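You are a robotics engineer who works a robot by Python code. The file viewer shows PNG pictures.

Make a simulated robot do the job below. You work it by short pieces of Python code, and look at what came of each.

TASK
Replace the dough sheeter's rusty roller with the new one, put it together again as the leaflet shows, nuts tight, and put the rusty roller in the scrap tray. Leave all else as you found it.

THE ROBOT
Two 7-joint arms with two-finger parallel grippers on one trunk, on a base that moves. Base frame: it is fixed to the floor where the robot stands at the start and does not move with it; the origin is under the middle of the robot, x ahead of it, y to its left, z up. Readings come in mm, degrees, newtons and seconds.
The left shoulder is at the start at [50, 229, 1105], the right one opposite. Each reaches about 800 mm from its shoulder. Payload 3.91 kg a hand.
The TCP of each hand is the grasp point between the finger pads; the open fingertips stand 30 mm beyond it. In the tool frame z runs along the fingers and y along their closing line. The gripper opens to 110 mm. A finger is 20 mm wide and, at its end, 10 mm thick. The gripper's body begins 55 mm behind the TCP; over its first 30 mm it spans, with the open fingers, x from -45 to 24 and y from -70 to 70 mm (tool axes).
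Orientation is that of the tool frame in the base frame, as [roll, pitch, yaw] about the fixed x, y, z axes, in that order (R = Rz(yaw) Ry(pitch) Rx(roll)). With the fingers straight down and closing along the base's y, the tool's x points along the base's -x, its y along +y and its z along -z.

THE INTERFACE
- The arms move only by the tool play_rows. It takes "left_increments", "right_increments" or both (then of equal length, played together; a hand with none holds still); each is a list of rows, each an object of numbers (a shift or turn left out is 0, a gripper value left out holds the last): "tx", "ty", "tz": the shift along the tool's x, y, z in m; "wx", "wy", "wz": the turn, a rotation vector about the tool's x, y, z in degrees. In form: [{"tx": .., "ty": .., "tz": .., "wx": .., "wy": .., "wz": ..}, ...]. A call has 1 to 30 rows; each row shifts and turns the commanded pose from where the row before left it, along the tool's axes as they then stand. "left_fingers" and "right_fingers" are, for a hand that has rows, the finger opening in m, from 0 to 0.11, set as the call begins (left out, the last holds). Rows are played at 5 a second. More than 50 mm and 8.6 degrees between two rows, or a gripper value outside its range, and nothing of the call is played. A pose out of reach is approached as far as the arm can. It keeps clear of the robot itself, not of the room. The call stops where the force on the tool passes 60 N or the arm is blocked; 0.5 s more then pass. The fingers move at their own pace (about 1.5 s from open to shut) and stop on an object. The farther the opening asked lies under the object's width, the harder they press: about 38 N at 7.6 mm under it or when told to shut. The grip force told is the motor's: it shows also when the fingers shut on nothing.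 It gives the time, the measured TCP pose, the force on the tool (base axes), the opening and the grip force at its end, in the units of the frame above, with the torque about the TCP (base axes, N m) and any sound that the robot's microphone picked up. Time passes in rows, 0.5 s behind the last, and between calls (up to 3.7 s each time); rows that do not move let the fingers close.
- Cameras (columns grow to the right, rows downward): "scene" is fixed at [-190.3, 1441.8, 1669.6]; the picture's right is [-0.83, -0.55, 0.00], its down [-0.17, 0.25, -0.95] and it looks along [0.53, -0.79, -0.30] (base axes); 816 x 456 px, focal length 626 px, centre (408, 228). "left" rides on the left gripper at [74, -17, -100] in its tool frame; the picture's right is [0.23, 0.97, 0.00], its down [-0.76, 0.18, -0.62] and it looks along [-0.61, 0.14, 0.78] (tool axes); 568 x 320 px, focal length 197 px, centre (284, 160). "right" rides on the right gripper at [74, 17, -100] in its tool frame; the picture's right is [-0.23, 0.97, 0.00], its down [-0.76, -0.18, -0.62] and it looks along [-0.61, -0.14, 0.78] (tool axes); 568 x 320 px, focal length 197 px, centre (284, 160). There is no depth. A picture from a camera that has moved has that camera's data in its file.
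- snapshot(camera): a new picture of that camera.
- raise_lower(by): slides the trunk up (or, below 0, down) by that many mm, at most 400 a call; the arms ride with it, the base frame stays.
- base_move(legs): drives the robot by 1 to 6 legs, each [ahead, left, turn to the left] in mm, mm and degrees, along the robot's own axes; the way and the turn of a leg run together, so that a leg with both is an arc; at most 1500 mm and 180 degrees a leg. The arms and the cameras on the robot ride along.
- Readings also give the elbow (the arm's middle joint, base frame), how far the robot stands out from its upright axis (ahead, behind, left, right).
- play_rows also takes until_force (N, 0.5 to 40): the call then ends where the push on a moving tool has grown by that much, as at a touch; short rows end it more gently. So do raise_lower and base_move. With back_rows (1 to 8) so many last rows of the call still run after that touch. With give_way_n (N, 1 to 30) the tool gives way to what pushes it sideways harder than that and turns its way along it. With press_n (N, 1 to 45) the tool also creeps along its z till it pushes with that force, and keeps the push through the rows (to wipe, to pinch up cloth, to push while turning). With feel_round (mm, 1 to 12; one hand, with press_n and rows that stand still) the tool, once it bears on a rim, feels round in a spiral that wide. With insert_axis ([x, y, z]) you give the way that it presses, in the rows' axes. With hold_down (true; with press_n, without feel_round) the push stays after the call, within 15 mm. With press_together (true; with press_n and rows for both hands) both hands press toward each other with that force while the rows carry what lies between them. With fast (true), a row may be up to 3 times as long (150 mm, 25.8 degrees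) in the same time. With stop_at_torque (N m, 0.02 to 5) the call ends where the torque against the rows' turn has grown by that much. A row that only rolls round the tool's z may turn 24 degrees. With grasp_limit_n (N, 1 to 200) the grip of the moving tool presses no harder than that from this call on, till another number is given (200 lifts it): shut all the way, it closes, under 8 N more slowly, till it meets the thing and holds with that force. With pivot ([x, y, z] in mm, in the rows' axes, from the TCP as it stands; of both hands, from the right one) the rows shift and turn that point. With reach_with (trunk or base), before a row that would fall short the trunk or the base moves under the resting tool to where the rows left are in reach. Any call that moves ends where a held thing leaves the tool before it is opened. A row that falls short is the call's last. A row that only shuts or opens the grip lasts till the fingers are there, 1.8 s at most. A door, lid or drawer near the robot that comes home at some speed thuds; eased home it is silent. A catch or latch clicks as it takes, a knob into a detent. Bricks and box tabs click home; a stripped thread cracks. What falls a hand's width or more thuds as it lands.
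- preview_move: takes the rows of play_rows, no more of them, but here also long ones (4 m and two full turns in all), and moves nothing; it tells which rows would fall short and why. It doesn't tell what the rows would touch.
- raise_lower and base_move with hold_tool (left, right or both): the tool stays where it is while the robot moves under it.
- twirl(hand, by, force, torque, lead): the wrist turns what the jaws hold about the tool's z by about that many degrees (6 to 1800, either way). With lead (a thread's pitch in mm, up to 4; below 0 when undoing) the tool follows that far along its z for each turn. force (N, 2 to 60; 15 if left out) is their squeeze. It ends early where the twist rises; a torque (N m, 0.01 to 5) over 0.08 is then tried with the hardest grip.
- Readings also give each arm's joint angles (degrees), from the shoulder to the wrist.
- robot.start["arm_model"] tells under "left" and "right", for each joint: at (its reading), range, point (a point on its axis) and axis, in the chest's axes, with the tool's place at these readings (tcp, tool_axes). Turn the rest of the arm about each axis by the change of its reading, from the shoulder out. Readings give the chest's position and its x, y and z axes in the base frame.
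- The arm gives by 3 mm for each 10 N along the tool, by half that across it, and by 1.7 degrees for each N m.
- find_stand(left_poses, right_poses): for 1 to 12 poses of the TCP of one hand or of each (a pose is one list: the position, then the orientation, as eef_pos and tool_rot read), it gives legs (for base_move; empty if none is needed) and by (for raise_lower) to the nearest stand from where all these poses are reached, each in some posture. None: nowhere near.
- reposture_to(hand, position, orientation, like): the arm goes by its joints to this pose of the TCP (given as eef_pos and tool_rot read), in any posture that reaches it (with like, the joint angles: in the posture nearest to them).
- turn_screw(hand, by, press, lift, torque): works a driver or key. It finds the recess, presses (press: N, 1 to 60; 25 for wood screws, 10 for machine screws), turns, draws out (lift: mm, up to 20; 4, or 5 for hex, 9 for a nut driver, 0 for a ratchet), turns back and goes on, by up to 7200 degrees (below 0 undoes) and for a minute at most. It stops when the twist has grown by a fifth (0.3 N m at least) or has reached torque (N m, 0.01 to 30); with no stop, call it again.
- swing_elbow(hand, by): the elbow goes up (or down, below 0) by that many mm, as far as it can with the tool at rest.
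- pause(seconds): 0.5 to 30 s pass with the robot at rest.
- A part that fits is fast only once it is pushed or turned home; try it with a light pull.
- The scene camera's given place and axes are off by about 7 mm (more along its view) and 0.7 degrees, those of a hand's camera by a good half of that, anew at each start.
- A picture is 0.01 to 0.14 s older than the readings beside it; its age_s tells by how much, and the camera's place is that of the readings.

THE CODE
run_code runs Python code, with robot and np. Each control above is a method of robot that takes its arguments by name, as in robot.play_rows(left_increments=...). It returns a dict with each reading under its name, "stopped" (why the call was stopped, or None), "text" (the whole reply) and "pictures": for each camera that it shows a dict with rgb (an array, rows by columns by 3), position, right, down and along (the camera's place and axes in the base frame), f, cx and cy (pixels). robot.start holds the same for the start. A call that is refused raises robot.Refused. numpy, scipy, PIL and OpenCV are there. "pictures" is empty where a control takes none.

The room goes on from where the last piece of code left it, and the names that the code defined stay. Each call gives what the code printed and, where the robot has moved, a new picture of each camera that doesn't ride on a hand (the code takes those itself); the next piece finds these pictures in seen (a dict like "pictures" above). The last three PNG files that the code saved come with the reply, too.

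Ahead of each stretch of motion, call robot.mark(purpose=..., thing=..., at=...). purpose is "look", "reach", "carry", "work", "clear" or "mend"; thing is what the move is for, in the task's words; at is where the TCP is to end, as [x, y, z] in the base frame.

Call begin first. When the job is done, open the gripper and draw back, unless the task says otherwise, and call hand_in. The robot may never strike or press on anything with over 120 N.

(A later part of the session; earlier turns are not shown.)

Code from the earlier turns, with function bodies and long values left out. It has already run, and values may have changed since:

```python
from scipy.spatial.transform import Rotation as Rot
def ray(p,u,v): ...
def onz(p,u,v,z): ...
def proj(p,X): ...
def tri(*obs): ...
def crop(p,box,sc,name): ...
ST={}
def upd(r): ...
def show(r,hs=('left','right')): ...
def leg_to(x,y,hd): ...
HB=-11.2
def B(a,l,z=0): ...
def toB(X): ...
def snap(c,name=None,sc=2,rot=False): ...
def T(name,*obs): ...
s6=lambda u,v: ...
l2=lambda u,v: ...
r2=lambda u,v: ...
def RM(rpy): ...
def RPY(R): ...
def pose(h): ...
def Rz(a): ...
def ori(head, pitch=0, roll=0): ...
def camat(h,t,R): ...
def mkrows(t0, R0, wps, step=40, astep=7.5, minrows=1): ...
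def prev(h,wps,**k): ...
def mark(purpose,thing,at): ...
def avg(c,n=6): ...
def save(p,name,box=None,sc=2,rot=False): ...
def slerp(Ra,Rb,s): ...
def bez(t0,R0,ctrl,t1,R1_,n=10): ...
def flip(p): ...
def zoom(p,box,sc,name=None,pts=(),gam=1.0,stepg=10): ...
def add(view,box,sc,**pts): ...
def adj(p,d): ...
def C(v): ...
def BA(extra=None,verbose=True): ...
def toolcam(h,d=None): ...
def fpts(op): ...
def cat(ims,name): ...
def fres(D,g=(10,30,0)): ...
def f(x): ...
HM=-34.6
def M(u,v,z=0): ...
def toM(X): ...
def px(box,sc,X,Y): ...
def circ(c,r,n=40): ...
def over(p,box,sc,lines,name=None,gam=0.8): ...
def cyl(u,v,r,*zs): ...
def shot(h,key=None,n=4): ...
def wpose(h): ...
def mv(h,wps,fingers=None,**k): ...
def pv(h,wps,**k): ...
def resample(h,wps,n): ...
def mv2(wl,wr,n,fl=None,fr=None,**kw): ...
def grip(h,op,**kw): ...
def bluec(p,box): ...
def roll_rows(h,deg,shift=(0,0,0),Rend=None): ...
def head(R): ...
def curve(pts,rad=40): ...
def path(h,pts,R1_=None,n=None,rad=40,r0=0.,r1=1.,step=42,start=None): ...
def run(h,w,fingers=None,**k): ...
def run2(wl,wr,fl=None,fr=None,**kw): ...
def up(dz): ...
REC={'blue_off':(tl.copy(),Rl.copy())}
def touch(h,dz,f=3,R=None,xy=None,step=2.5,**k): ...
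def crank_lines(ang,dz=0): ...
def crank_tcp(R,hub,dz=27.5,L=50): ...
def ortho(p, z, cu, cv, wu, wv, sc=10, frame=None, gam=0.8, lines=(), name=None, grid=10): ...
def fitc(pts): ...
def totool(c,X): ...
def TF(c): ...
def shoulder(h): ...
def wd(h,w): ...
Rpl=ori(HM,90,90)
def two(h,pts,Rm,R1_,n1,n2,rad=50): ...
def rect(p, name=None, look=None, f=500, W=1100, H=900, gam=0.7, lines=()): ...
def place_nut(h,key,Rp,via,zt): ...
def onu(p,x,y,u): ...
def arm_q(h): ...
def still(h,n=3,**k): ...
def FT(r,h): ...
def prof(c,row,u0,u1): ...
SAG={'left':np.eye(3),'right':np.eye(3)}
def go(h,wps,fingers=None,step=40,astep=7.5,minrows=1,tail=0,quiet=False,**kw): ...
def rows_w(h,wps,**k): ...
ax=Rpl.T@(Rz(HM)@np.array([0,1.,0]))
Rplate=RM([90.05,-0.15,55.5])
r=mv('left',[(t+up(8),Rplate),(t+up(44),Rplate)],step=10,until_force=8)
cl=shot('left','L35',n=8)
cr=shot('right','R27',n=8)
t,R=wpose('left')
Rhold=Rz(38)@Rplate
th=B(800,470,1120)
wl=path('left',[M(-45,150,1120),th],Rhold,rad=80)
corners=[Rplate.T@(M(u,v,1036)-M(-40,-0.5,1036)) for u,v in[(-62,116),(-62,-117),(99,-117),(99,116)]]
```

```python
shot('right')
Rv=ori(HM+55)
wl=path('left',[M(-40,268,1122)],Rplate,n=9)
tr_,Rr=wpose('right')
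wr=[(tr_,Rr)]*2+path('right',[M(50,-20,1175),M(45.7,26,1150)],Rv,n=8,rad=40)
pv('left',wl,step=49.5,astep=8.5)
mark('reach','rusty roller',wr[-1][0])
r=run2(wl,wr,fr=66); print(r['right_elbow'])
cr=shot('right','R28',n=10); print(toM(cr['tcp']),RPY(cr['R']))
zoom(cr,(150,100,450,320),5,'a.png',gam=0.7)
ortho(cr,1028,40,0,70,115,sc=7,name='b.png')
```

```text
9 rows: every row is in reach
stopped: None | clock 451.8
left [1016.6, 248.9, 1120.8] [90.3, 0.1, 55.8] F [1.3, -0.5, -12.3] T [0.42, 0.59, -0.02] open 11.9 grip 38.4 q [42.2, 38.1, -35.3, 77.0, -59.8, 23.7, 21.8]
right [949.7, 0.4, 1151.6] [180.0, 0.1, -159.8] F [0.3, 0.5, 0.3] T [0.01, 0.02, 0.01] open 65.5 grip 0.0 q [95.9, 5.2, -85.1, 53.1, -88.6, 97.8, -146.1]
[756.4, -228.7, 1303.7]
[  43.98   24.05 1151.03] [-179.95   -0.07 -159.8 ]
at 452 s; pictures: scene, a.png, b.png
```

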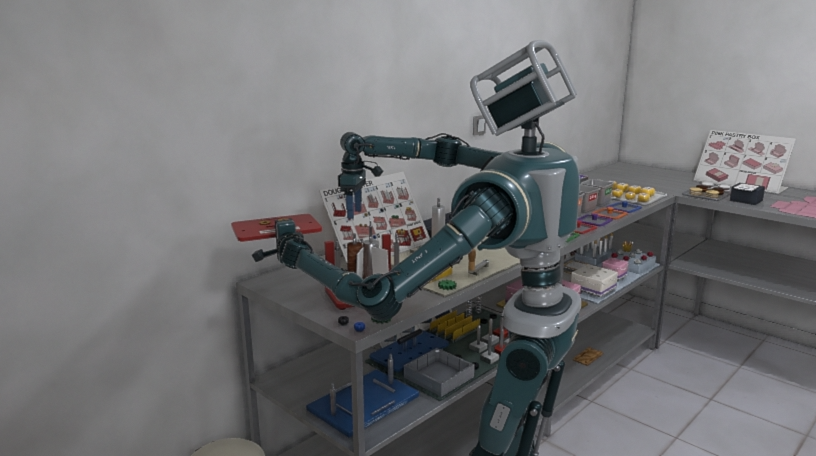

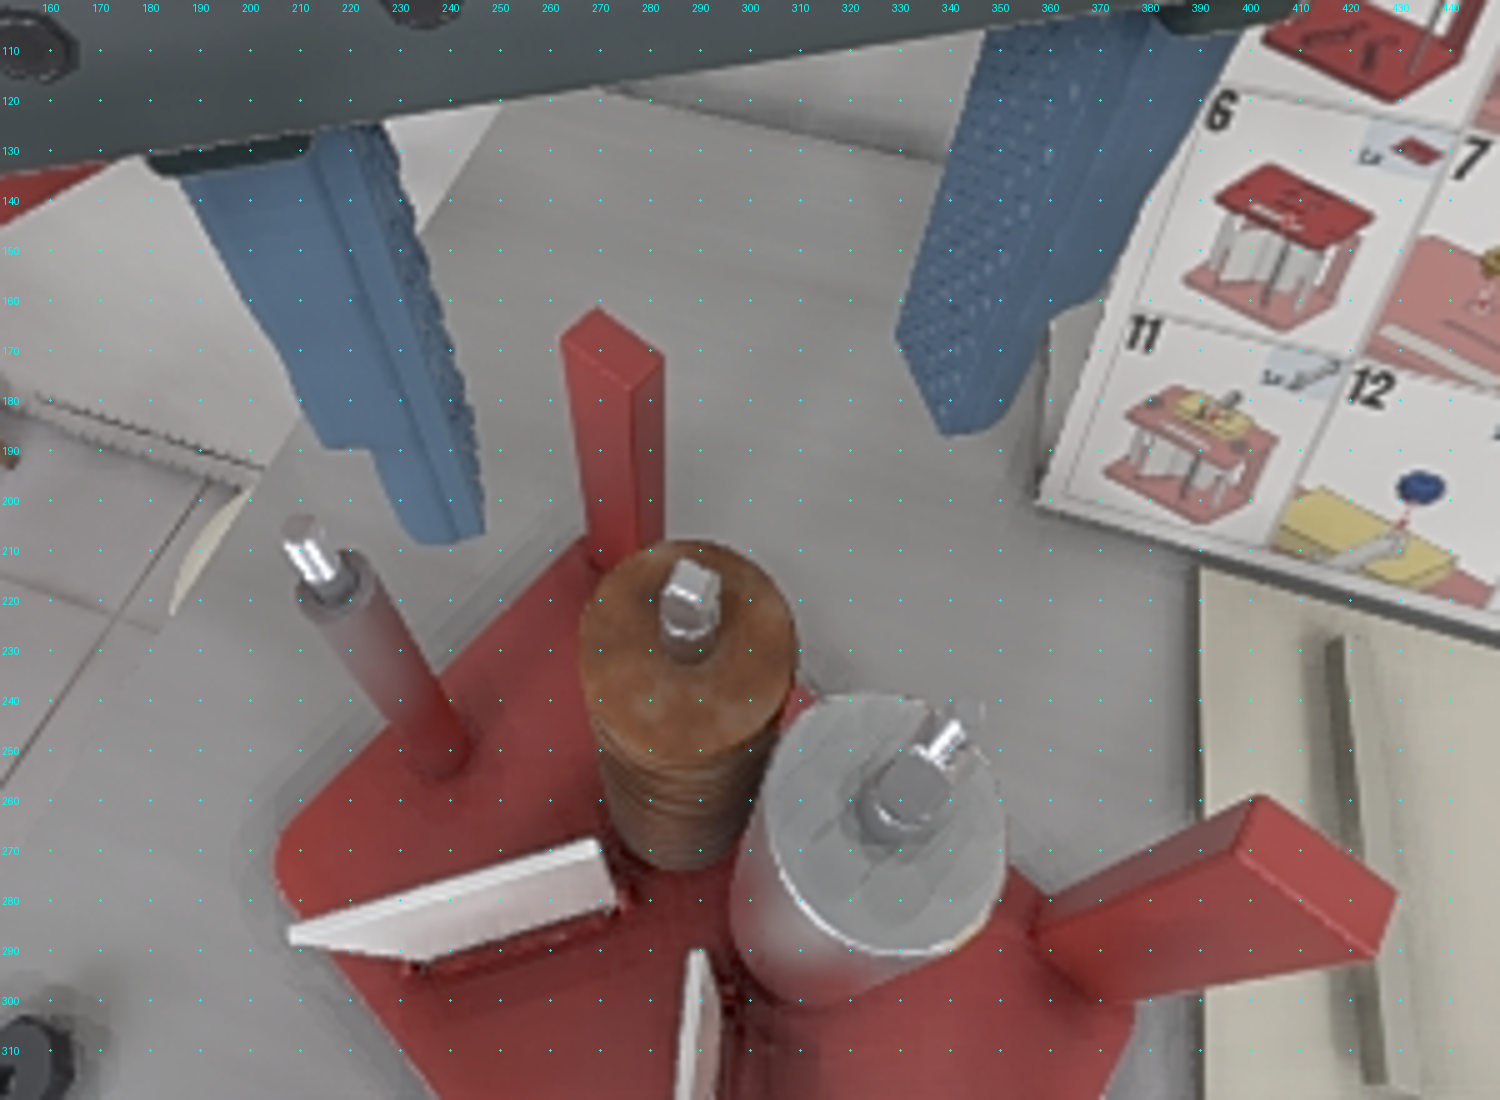

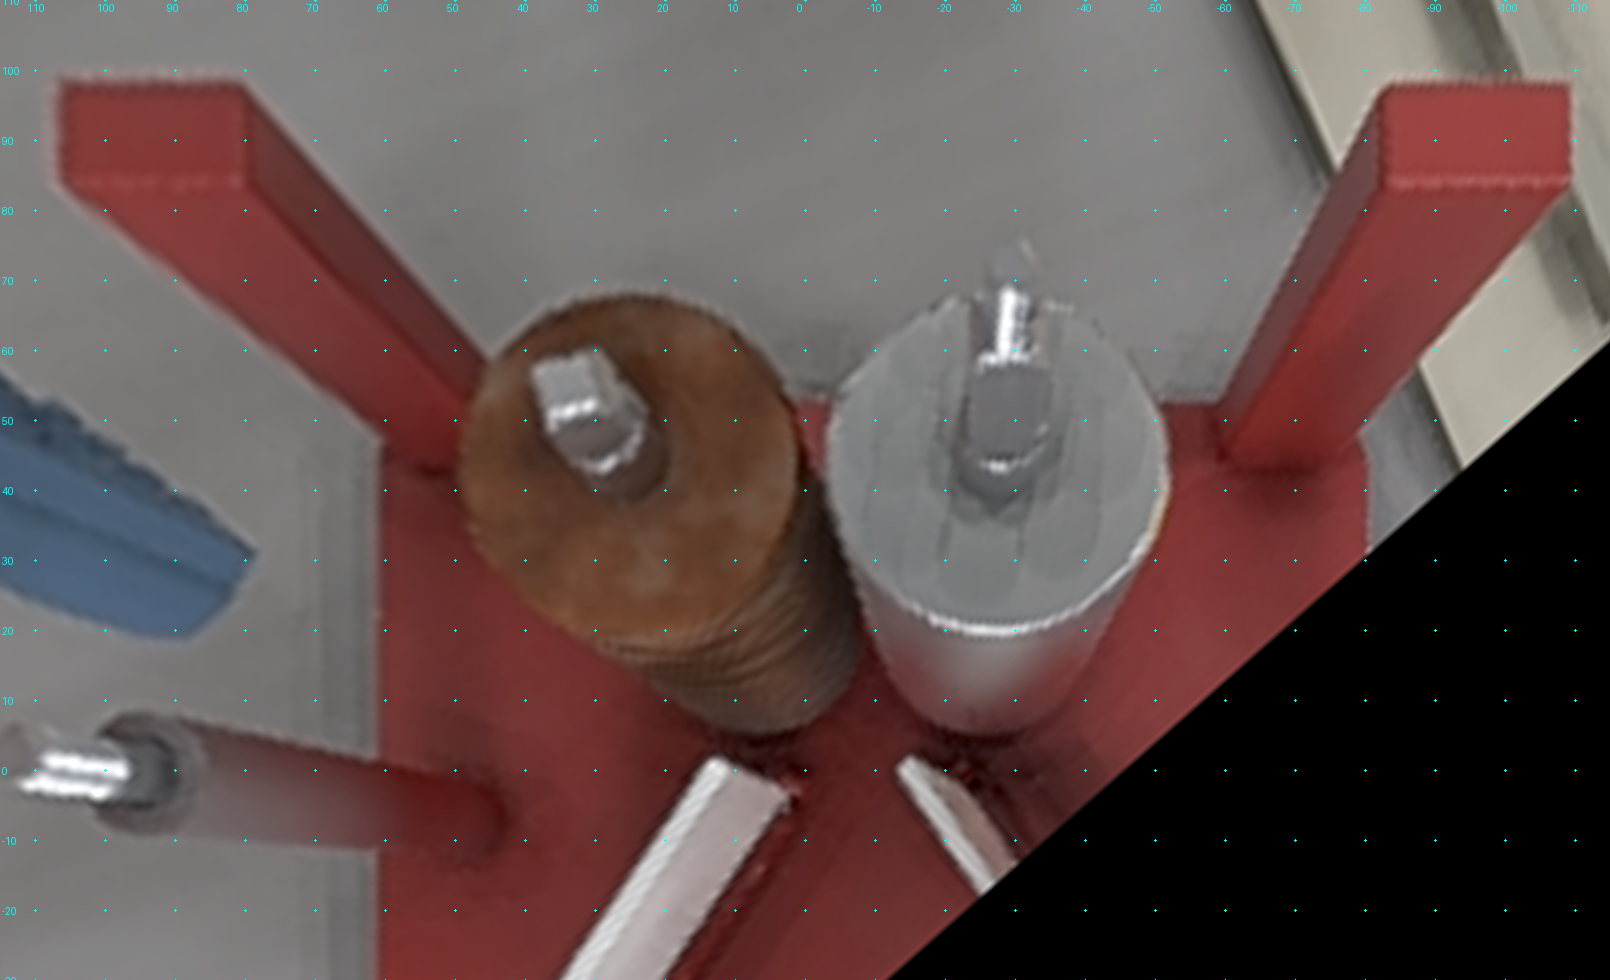

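```python
print(ST['left_elbow'],toB(ST['left_elbow']))
tg=M(44.2,24.7,1036)
mark('reach','rusty roller',tg)
r=run('right',path('right',[tg+up(60),tg],Rv,n=5,rad=10),fingers=62)
cr=shot('right','R29',n=8); print(toM(cr['tcp']),RPY(cr['R']))
cc=lambda r_,u=0,v=0:[(u+r_*np.cos(a),v+r_*np.sin(a)) for a in np.linspace(0,2*np.pi,50)]
ortho(cr,cr['tcp'][2]-1028,0,0,45,45,sc=10,frame=TF(cr),lines=[cc(24.2),cc(6)],name='a.png')
```

```text
[564.6, 403.3, 1092.4] [ 475.51  505.28 1092.4 ]
stopped: None | clock 453.6
right [950.1, -1.5, 1037.3] [-180.0, -0.1, -159.5] F [-0.4, -0.1, -0.1] T [0.0, 0.03, -0.03] open 61.8 grip 0.0 q [85.4, 5.9, -89.6, 54.4, -93.7, 87.3, -146.1]
  err [-0.15 -2.31  0.73] [-0.03  0.09  0.1 ]
[  45.44   23.86 1037.12] [-179.99   -0.14 -159.41]
at 454 s; pictures: scene, a.png
```

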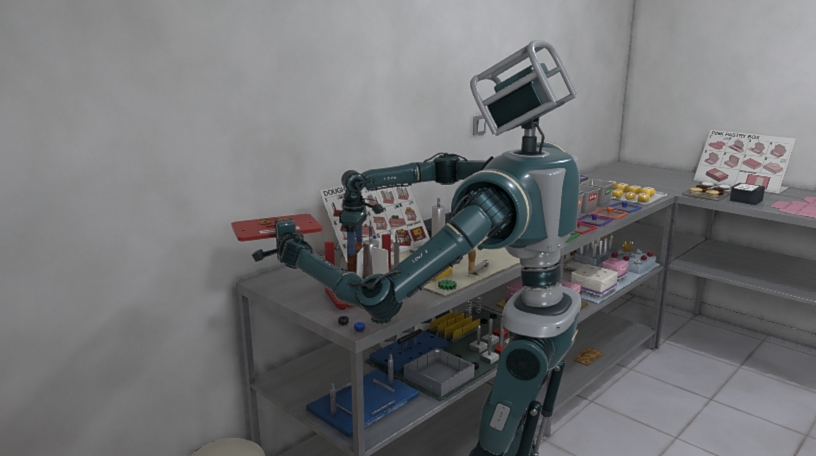

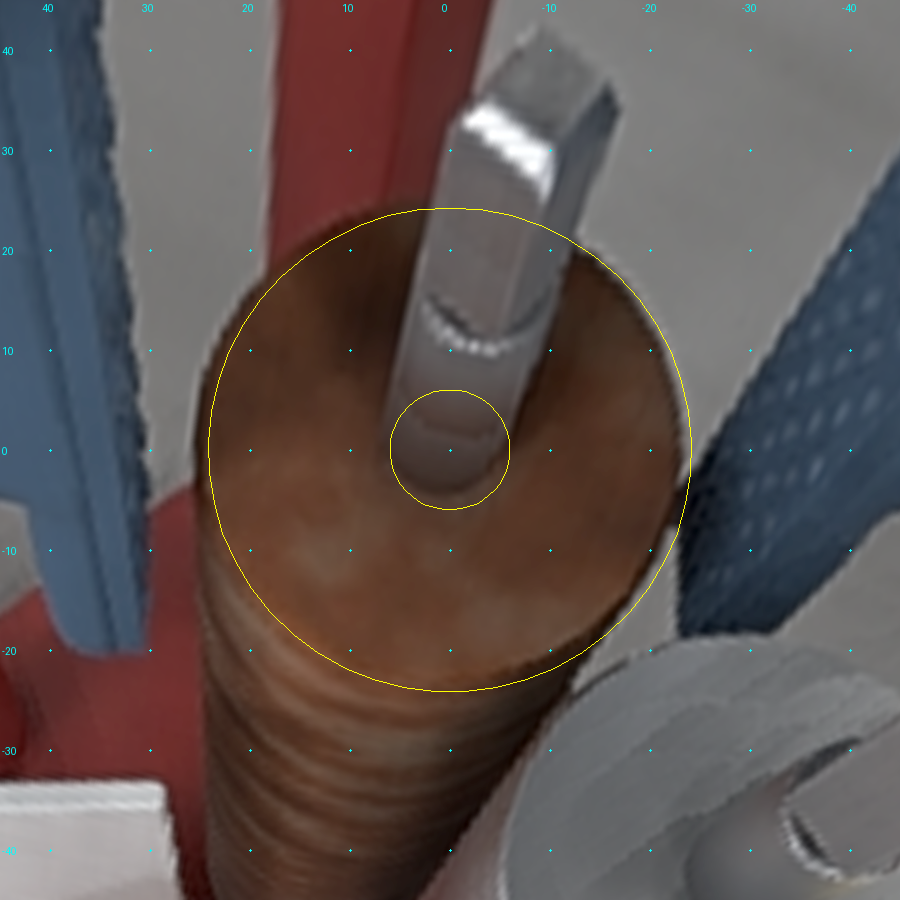

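```python
r=upd(robot.play_rows(right_increments=[dict(ty=0.0011,tx=-0.0004),dict(tx=0.),dict(tx=0.),dict(tx=0.)],right_fingers=0.0)); show(r,('right',)); print(FT(r,'right'))
cr=shot('right','R30',n=8); REC['rust_on']=wpose('right');REC['rust_on_rd']=pose('right'); print(toM(cr['tcp']),RPY(cr['R']))
a=ortho(cr,9,0,0,45,45,sc=8,frame=TF(cr),lines=[cc(24.2),cc(6)])
t,R=wpose('right')
mark('carry','rusty roller',B(1027,-403,1036))
r=mv('right',[(t+up(36),R)],step=4,tail=3,until_force=35); print(FT(r,'right'))
cr=shot('right','R31',n=8); print(toM(cr['tcp']),RPY(cr['R']))
b=ortho(cr,9,0,0,45,45,sc=8,frame=TF(cr),lines=[cc(24.2),cc(6)]); cat([a,b],'a.png')
zoom(cr,(150,100,450,320),4,'b.png',gam=0.6)
```

```text
stopped: None | clock 455.7
right [947.5, 0.7, 1036.3] [-179.8, -0.1, -159.6] F [0.1, -1.0, 1.5] T [-0.16, 0.04, -0.01] open 48.5 grip 38.0 q [85.6, 5.7, -89.7, 54.5, -93.8, 87.5, -145.7]
(array([ 0.61, -0.5 ,  1.78]), array([-0.15, -0.06, -0.01]))
[  44.34   26.25 1037.54] [-179.7    -0.04 -159.5 ]
stopped: None | clock 458.8
right [949.2, -0.1, 1072.4] [-179.9, -0.2, -159.5] F [-0.4, 0.3, -8.2] T [-0.01, 0.03, 0.0] open 48.5 grip 37.6 q [88.8, 5.8, -88.2, 54.7, -92.0, 90.8, -145.8]
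  err [ 1.7 -0.8  0.1] [0.06 0.13 0.1 ]
(array([ 0.  ,  0.29, -7.99]), array([-0.03,  0.02,  0.  ]))
[  43.25   26.65 1071.48] [-179.95   -0.18 -159.55]
at 459 s; pictures: scene, a.png, b.png
```

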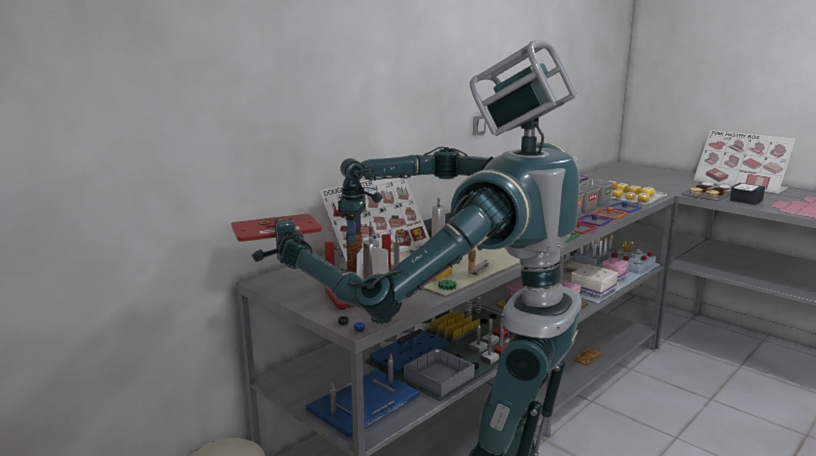

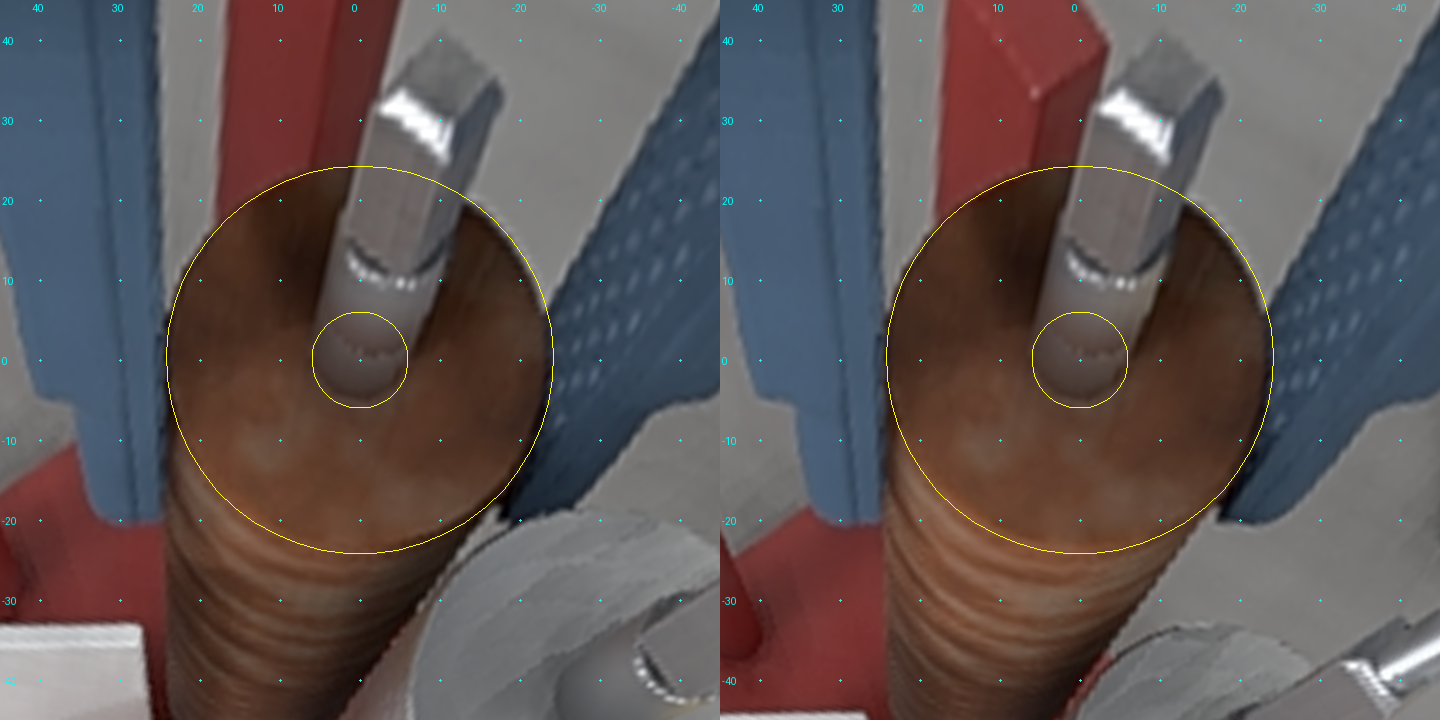

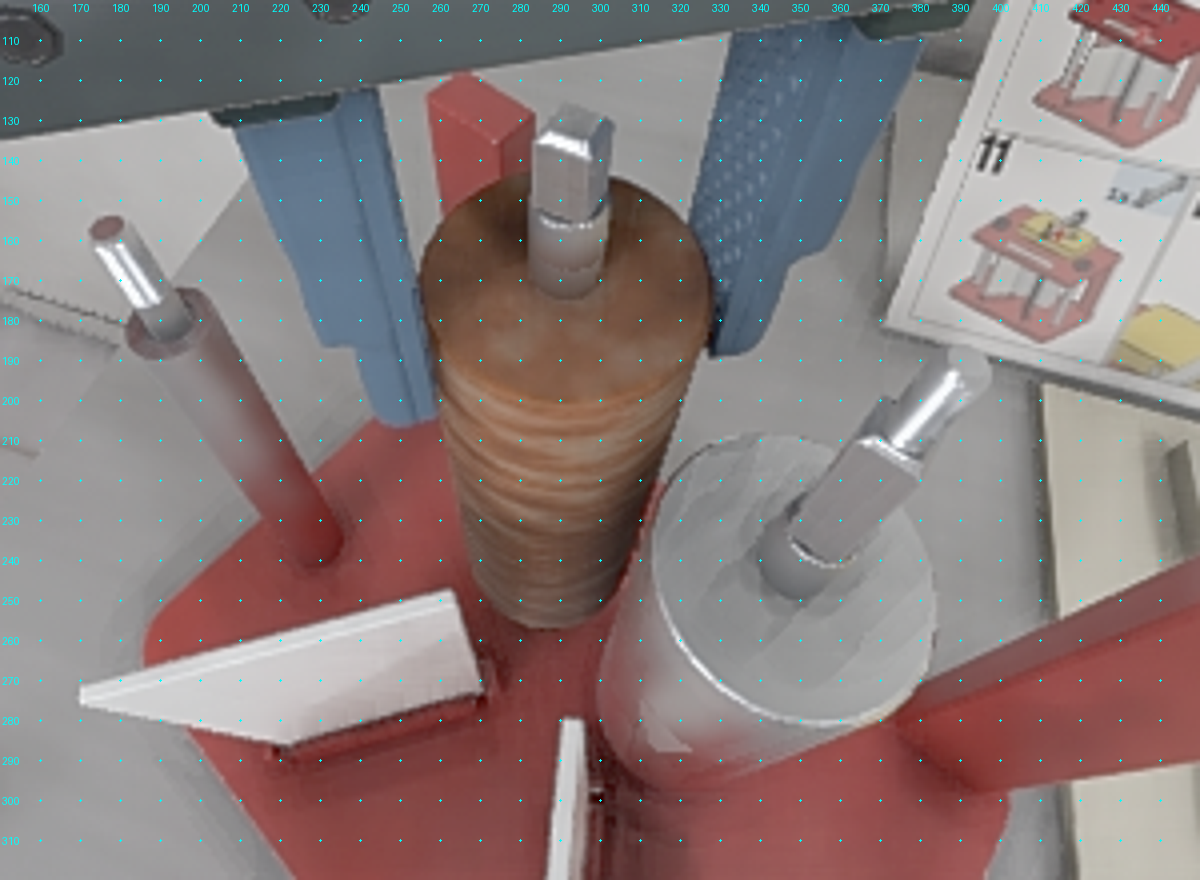

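```python
t,R=wpose('right')
r=run('right',path('right',[t+up(150)+(M(0,3)-M(0,0))],Rv,n=6))
cr=shot('right','R32',n=10); print(toM(cr['tcp']),RPY(cr['R']))
zoom(cr,(200,150,400,320),6,'b.png',gam=0.6)
sc_=avg('scene',10); zoom(sc_,(300,150,430,320),7,'a.png',gam=0.7)
```

```text
stopped: None | clock 461.5
right [949.3, 2.2, 1221.9] [180.0, 0.0, -159.4] F [0.1, 0.2, -8.0] T [-0.02, 0.02, -0.04] open 48.5 grip 38.2 q [102.7, 1.4, -82.8, 44.9, -86.3, 104.1, -149.9]
  err [-1.6  -0.17 -0.5 ] [0.  0.  0.2]
[  43.27   28.6  1222.03] [-179.94    0.09 -159.44]
at 461 s; pictures: scene, b.png, a.png
```

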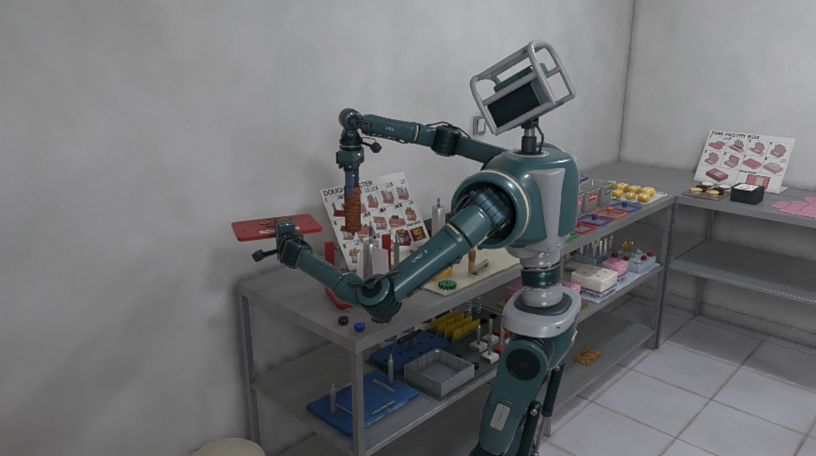

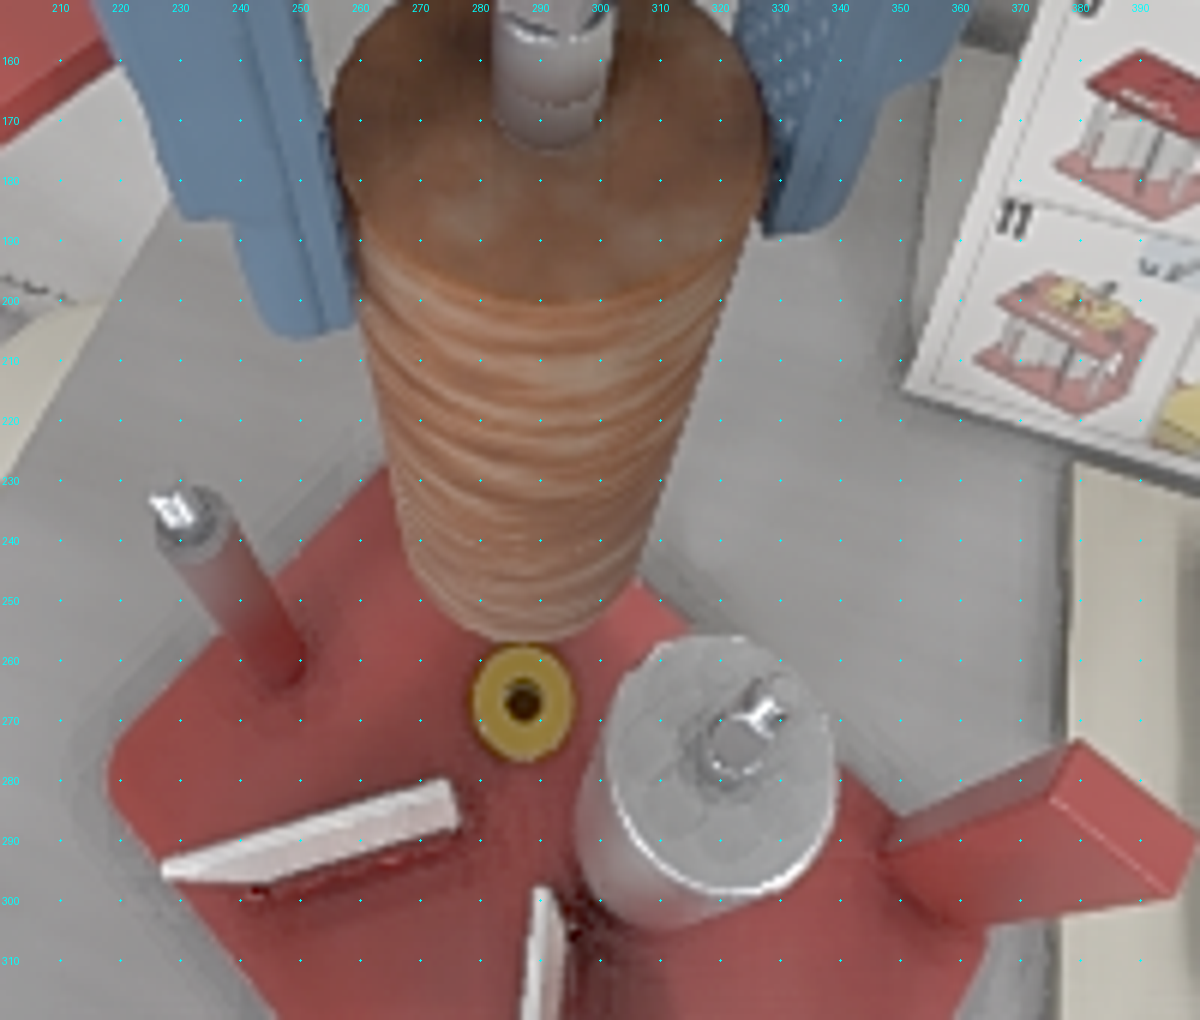

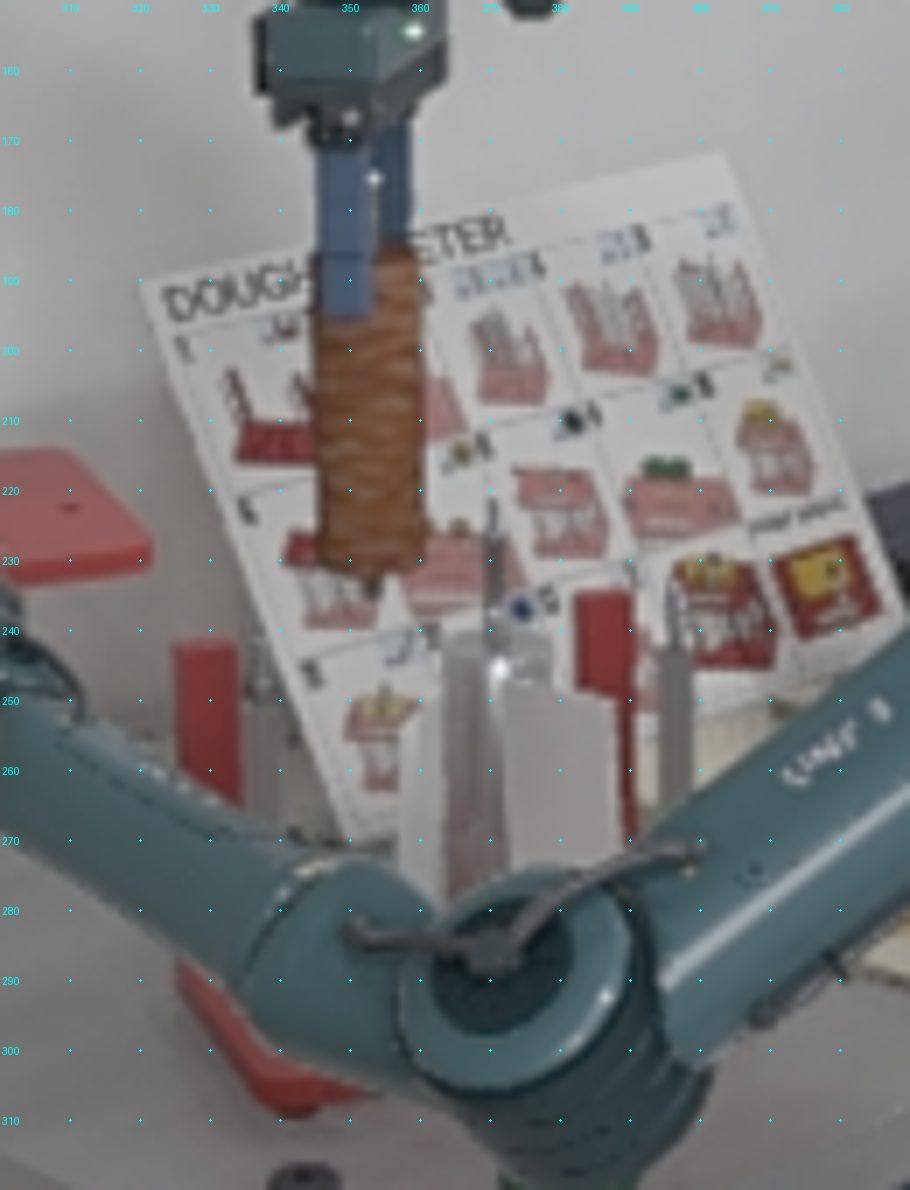

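```python
X,e=tri((C('R18'),*px((140,100),5,786,581)),(C('R23'),*px((0,100),3,1412,363)),(C('R3'),*px((320,130),6,476,572)),(C('L2b'),*px((370,80),6,597,431)));print('hole',toB(X),e); HOLE=X
for z in(886,890,894): print('bush',toM(onz(cr,*px((200,150),6,523,703),z)), np.linalg.norm(onz(cr,*px((200,150),6,471,703),z)-onz(cr,*px((200,150),6,575,703),z)))
tc=toolcam('right'); o,d=ray(tc,*px((200,150),6,520,642)); s=(23.8-o[0])/d[0]; print('body bottom in tool',o+s*d)
BF=lambda u,v,z=0:B(u,v,z)
ims=[ortho(C(k),1026,1027,-325,45,45,sc=7,frame=BF) for k in('R23','R27','L2b')]; cat(ims,'a.png')
ims=[ortho(C(k),X[2],1027,-365,50,90,sc=4,frame=BF) for k in('R23','R18')]; cat(ims,'b.png')
```

```text
hole [1028.52 -405.35  888.2 ] [0.4, 1.0, 0.9, 0.4]
bush [ 44.11  27.29 886.  ] 33.924983855073805
bush [ 43.54  26.86 890.  ] 33.61149468439602
bush [ 42.97  26.44 894.  ] 33.29800551371825
body bottom in tool [ 23.8    7.84 140.92]
at 461 s; pictures: a.png, b.png
```

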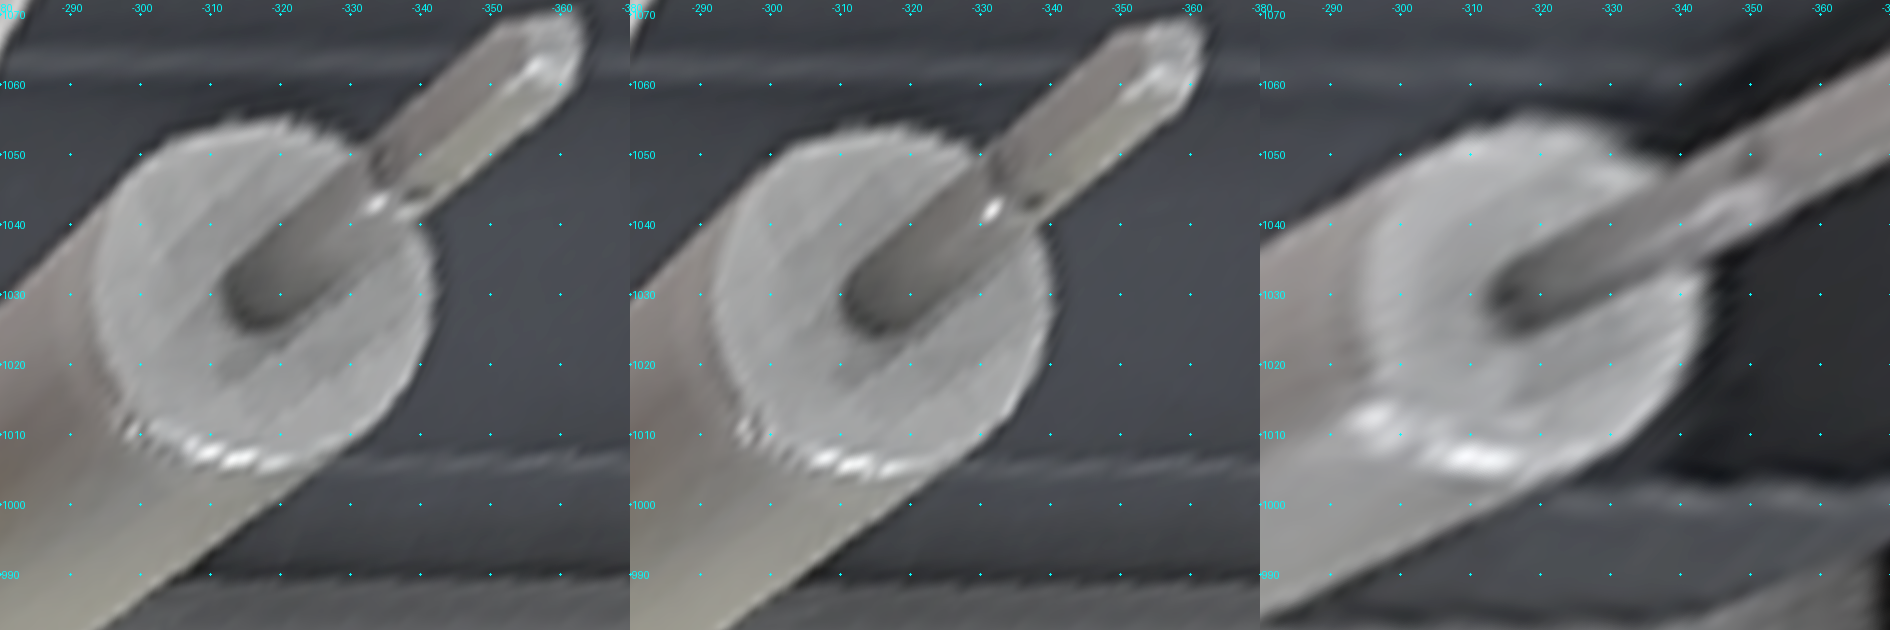

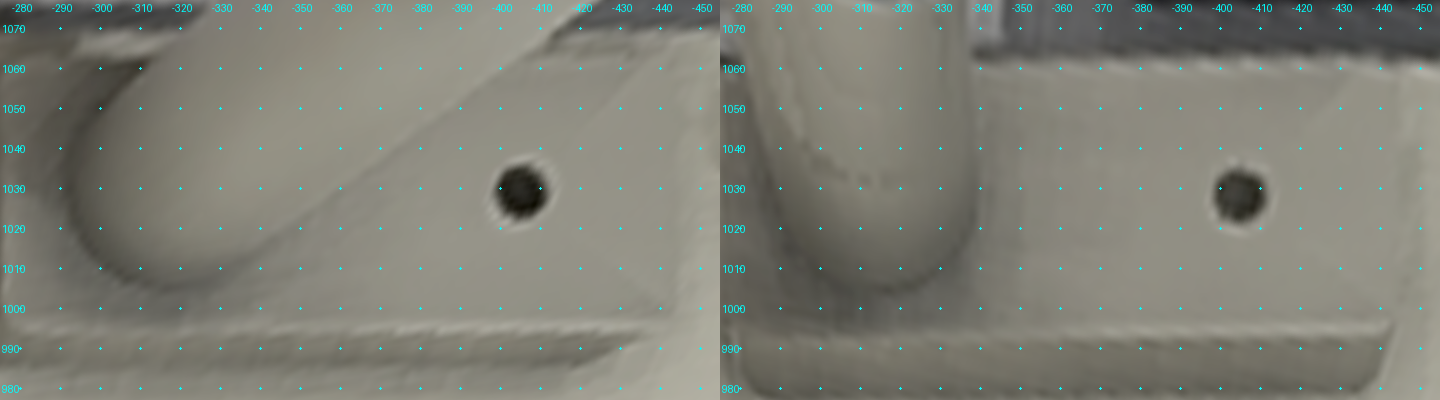

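```python
t,R=wpose('right'); Rs=ori(HB-48)
wr=path('right',[M(30,15,1280),M(30,-150,1275),B(915,-330,1220),B(965,-405,1130)],Rs,rad=60,r0=0.1)
print(wd('right',wr)); 
for p_,_ in wr: print(toM(p_).round(),end=' ')
pr=pv('right',wr+[(B(1028.5,-405.3,1075),Rs),(B(1028.5,-405.3,1035),Rs)],step=49.5,astep=8.5); assert 'every' in pr['text']
r=run('right',wr)
cr=shot('right','R33',n=10); print(toB(cr['tcp']),RPY(cr['R']))
def tcyl(c,r_,*zs,o=(0,0)): return [[c['tcp']+c['R']@np.array([o[0]+r_*np.cos(a),o[1]+r_*np.sin(a),z]) for a in np.linspace(0,2*np.pi,60)] for z in zs]
over(cr,(150,120,370,290),6,tcyl(cr,24.2,9,147,o=(-0.3,0))+[circ(HOLE,6.7)],'a.png',gam=0.7)
```

```text
[578, 564, 533, 501, 471, 448, 434, 428, 425, 426, 432, 440, 453, 469, 486, 505, 525, 536]
[  38.   24. 1243.] [  32.   -0. 1273.] [  30.  -41. 1278.] [  30.  -82. 1277.] [  33. -122. 1275.] [  43. -162. 1272.] [  62. -197. 1266.] [  85. -231. 1260.] [ 107. -265. 1254.] [ 130. -298. 1248.] [ 152. -332. 1242.] [ 175. -365. 1236.] [ 198. -399. 1230.] [ 221. -431. 1220.] [ 246. -457. 1201.] [ 271. -476. 1175.] [ 295. -492. 1146.] [ 309. -500. 1130.] 21 rows: every row is in reach
stopped: None | clock 466.6
right [866.7, -582.2, 1129.0] [-179.9, 0.0, 120.5] F [0.0, -0.1, -7.8] T [0.0, 0.03, 0.0] open 48.5 grip 37.9 q [107.8, 75.8, -103.2, 65.8, -87.8, 95.4, -125.1]
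  err [-0.72  1.86 -0.87] [-0.05  0.09 -0.3 ]
[ 965.72 -403.8  1128.82] [-179.91   -0.08  120.66]
at 467 s; pictures: scene, a.png
```

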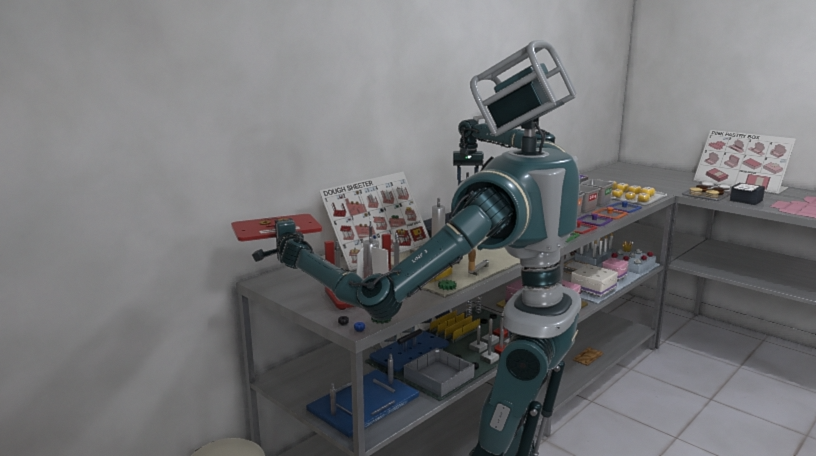

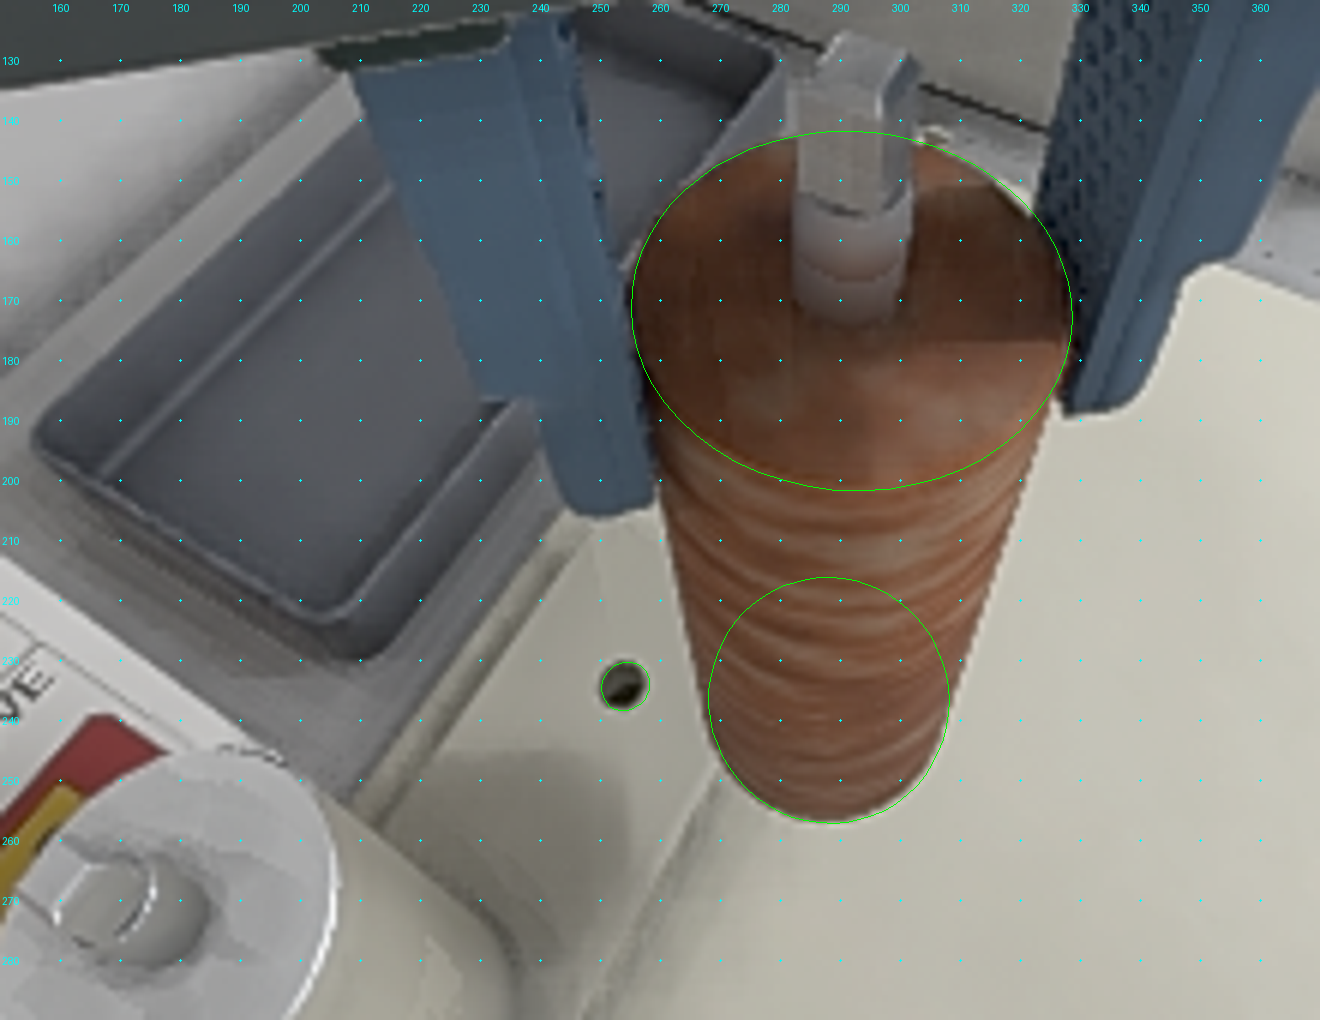

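```python
h_=onz(cr,*px((150,120),6,622.5,685.5),888.2); print(toB(h_))
tg=h_+Rs@np.array([0.4,0,0]); tg[2]=1062
r=run('right',path('right',[tg+up(35),tg],Rs,n=5,rad=25))
cr=shot('right','R34',n=6); print(toB(cr['tcp']),RPY(cr['R']))
r=touch('right',32,4,step=2)
print(FT(r,'right')); cr=shot('right','R35',n=6); print(toB(cr['tcp']))
zoom(cr,(100,120,420,320),4,'a.png',gam=0.7)
```

```text
[1029.41 -405.05  888.2 ]
stopped: None | clock 468.5
right [930.4, -596.7, 1062.9] [179.9, -0.2, 121.0] F [0.7, -0.6, -7.1] T [0.05, 0.0, 0.0] open 48.5 grip 37.8 q [94.2, 59.7, -103.7, 37.9, -80.5, 85.5, -137.6]
  err [ 1.68 -1.25  0.72] [0.22 0.02 0.2 ]
[1028.12 -406.11 1062.71] [179.94  -0.29 121.07]
stopped: stopped in row 15 (right hand): the force on the tool changed by as much as was asked; the commanded pose now lies on the row's line, as far along as the tool got | clock 472.1
right [928.8, -595.9, 1037.8] [179.9, -0.1, 121.0] F [0.2, -0.4, -4.9] T [-0.09, 0.01, 0.02] open 48.5 grip 37.7 q [90.8, 59.4, -103.6, 37.6, -79.3, 82.4, -137.7]
  err [-1.6  0.8  6.9] [-0.09 -0.05 -0.  ]
(array([ 0.39, -0.22, -4.9 ]), array([-0.08, -0.04,  0.02]))
[1028.45 -403.55 1036.14]
at 472 s; pictures: scene, a.png
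```

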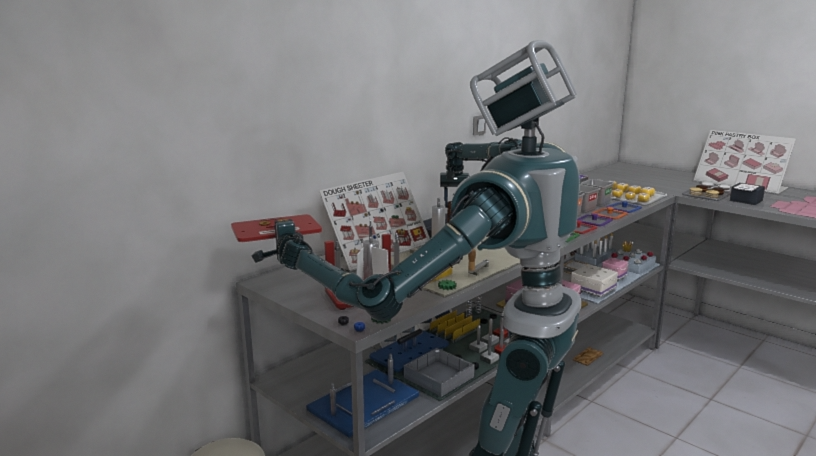

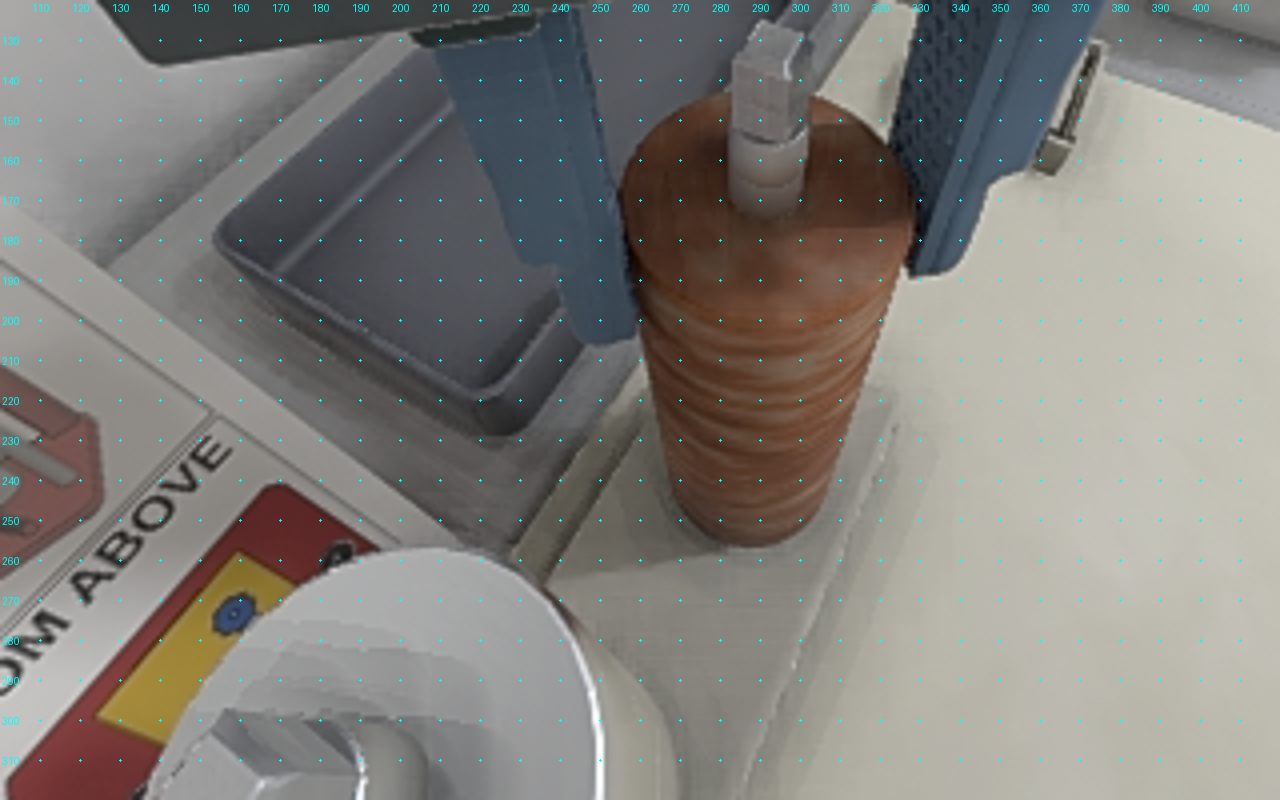

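```python
REC['rust_park']=wpose('right')
mark('clear','rusty roller',wpose('right')[0]+up(65))
r=grip('right',64)
t,R=wpose('right'); NEW=B(1028.7,-315.5)
mark('reach','new roller',NEW+up(1036))
r=run('right',path('right',[t+up(72),NEW+up(1108),NEW+up(1085)],Rs,n=7,rad=20))
cr=shot('right','R36',n=10); print(toB(cr['tcp']),RPY(cr['R']))
a=ortho(cr,1028,1028,-315,32,32,sc=11,frame=BF,lines=[cc(24.2,1028.7,-315.5)]); b=ortho(cr,1060,1028,-315,16,16,sc=22,frame=BF,grid=5); cat([a,b],'a.png')
zoom(cr,(100,100,420,320),3,'b.png',gam=0.7)
```

```text
stopped: None | clock 473.2
right [930.0, -596.1, 1035.9] [-180.0, -0.1, 121.0] F [0.0, -0.5, 0.1] T [0.01, 0.03, 0.04] open 64.8 grip 0.2 q [90.4, 59.1, -103.5, 36.8, -79.1, 82.4, -138.2]
stopped: None | clock 475.0
right [946.3, -509.9, 1086.9] [-180.0, -0.1, 121.0] F [0.9, -0.2, -0.3] T [0.0, -0.02, 0.02] open 64.8 grip 0.0 q [97.9, 59.9, -102.1, 55.1, -83.7, 88.0, -120.6]
  err [ 0.15 -0.32  0.24] [0.09 0.05 0.2 ]
[1027.67 -317.13 1086.64] [179.99  -0.12 120.97]
at 475 s; pictures: scene, a.png, b.png
```

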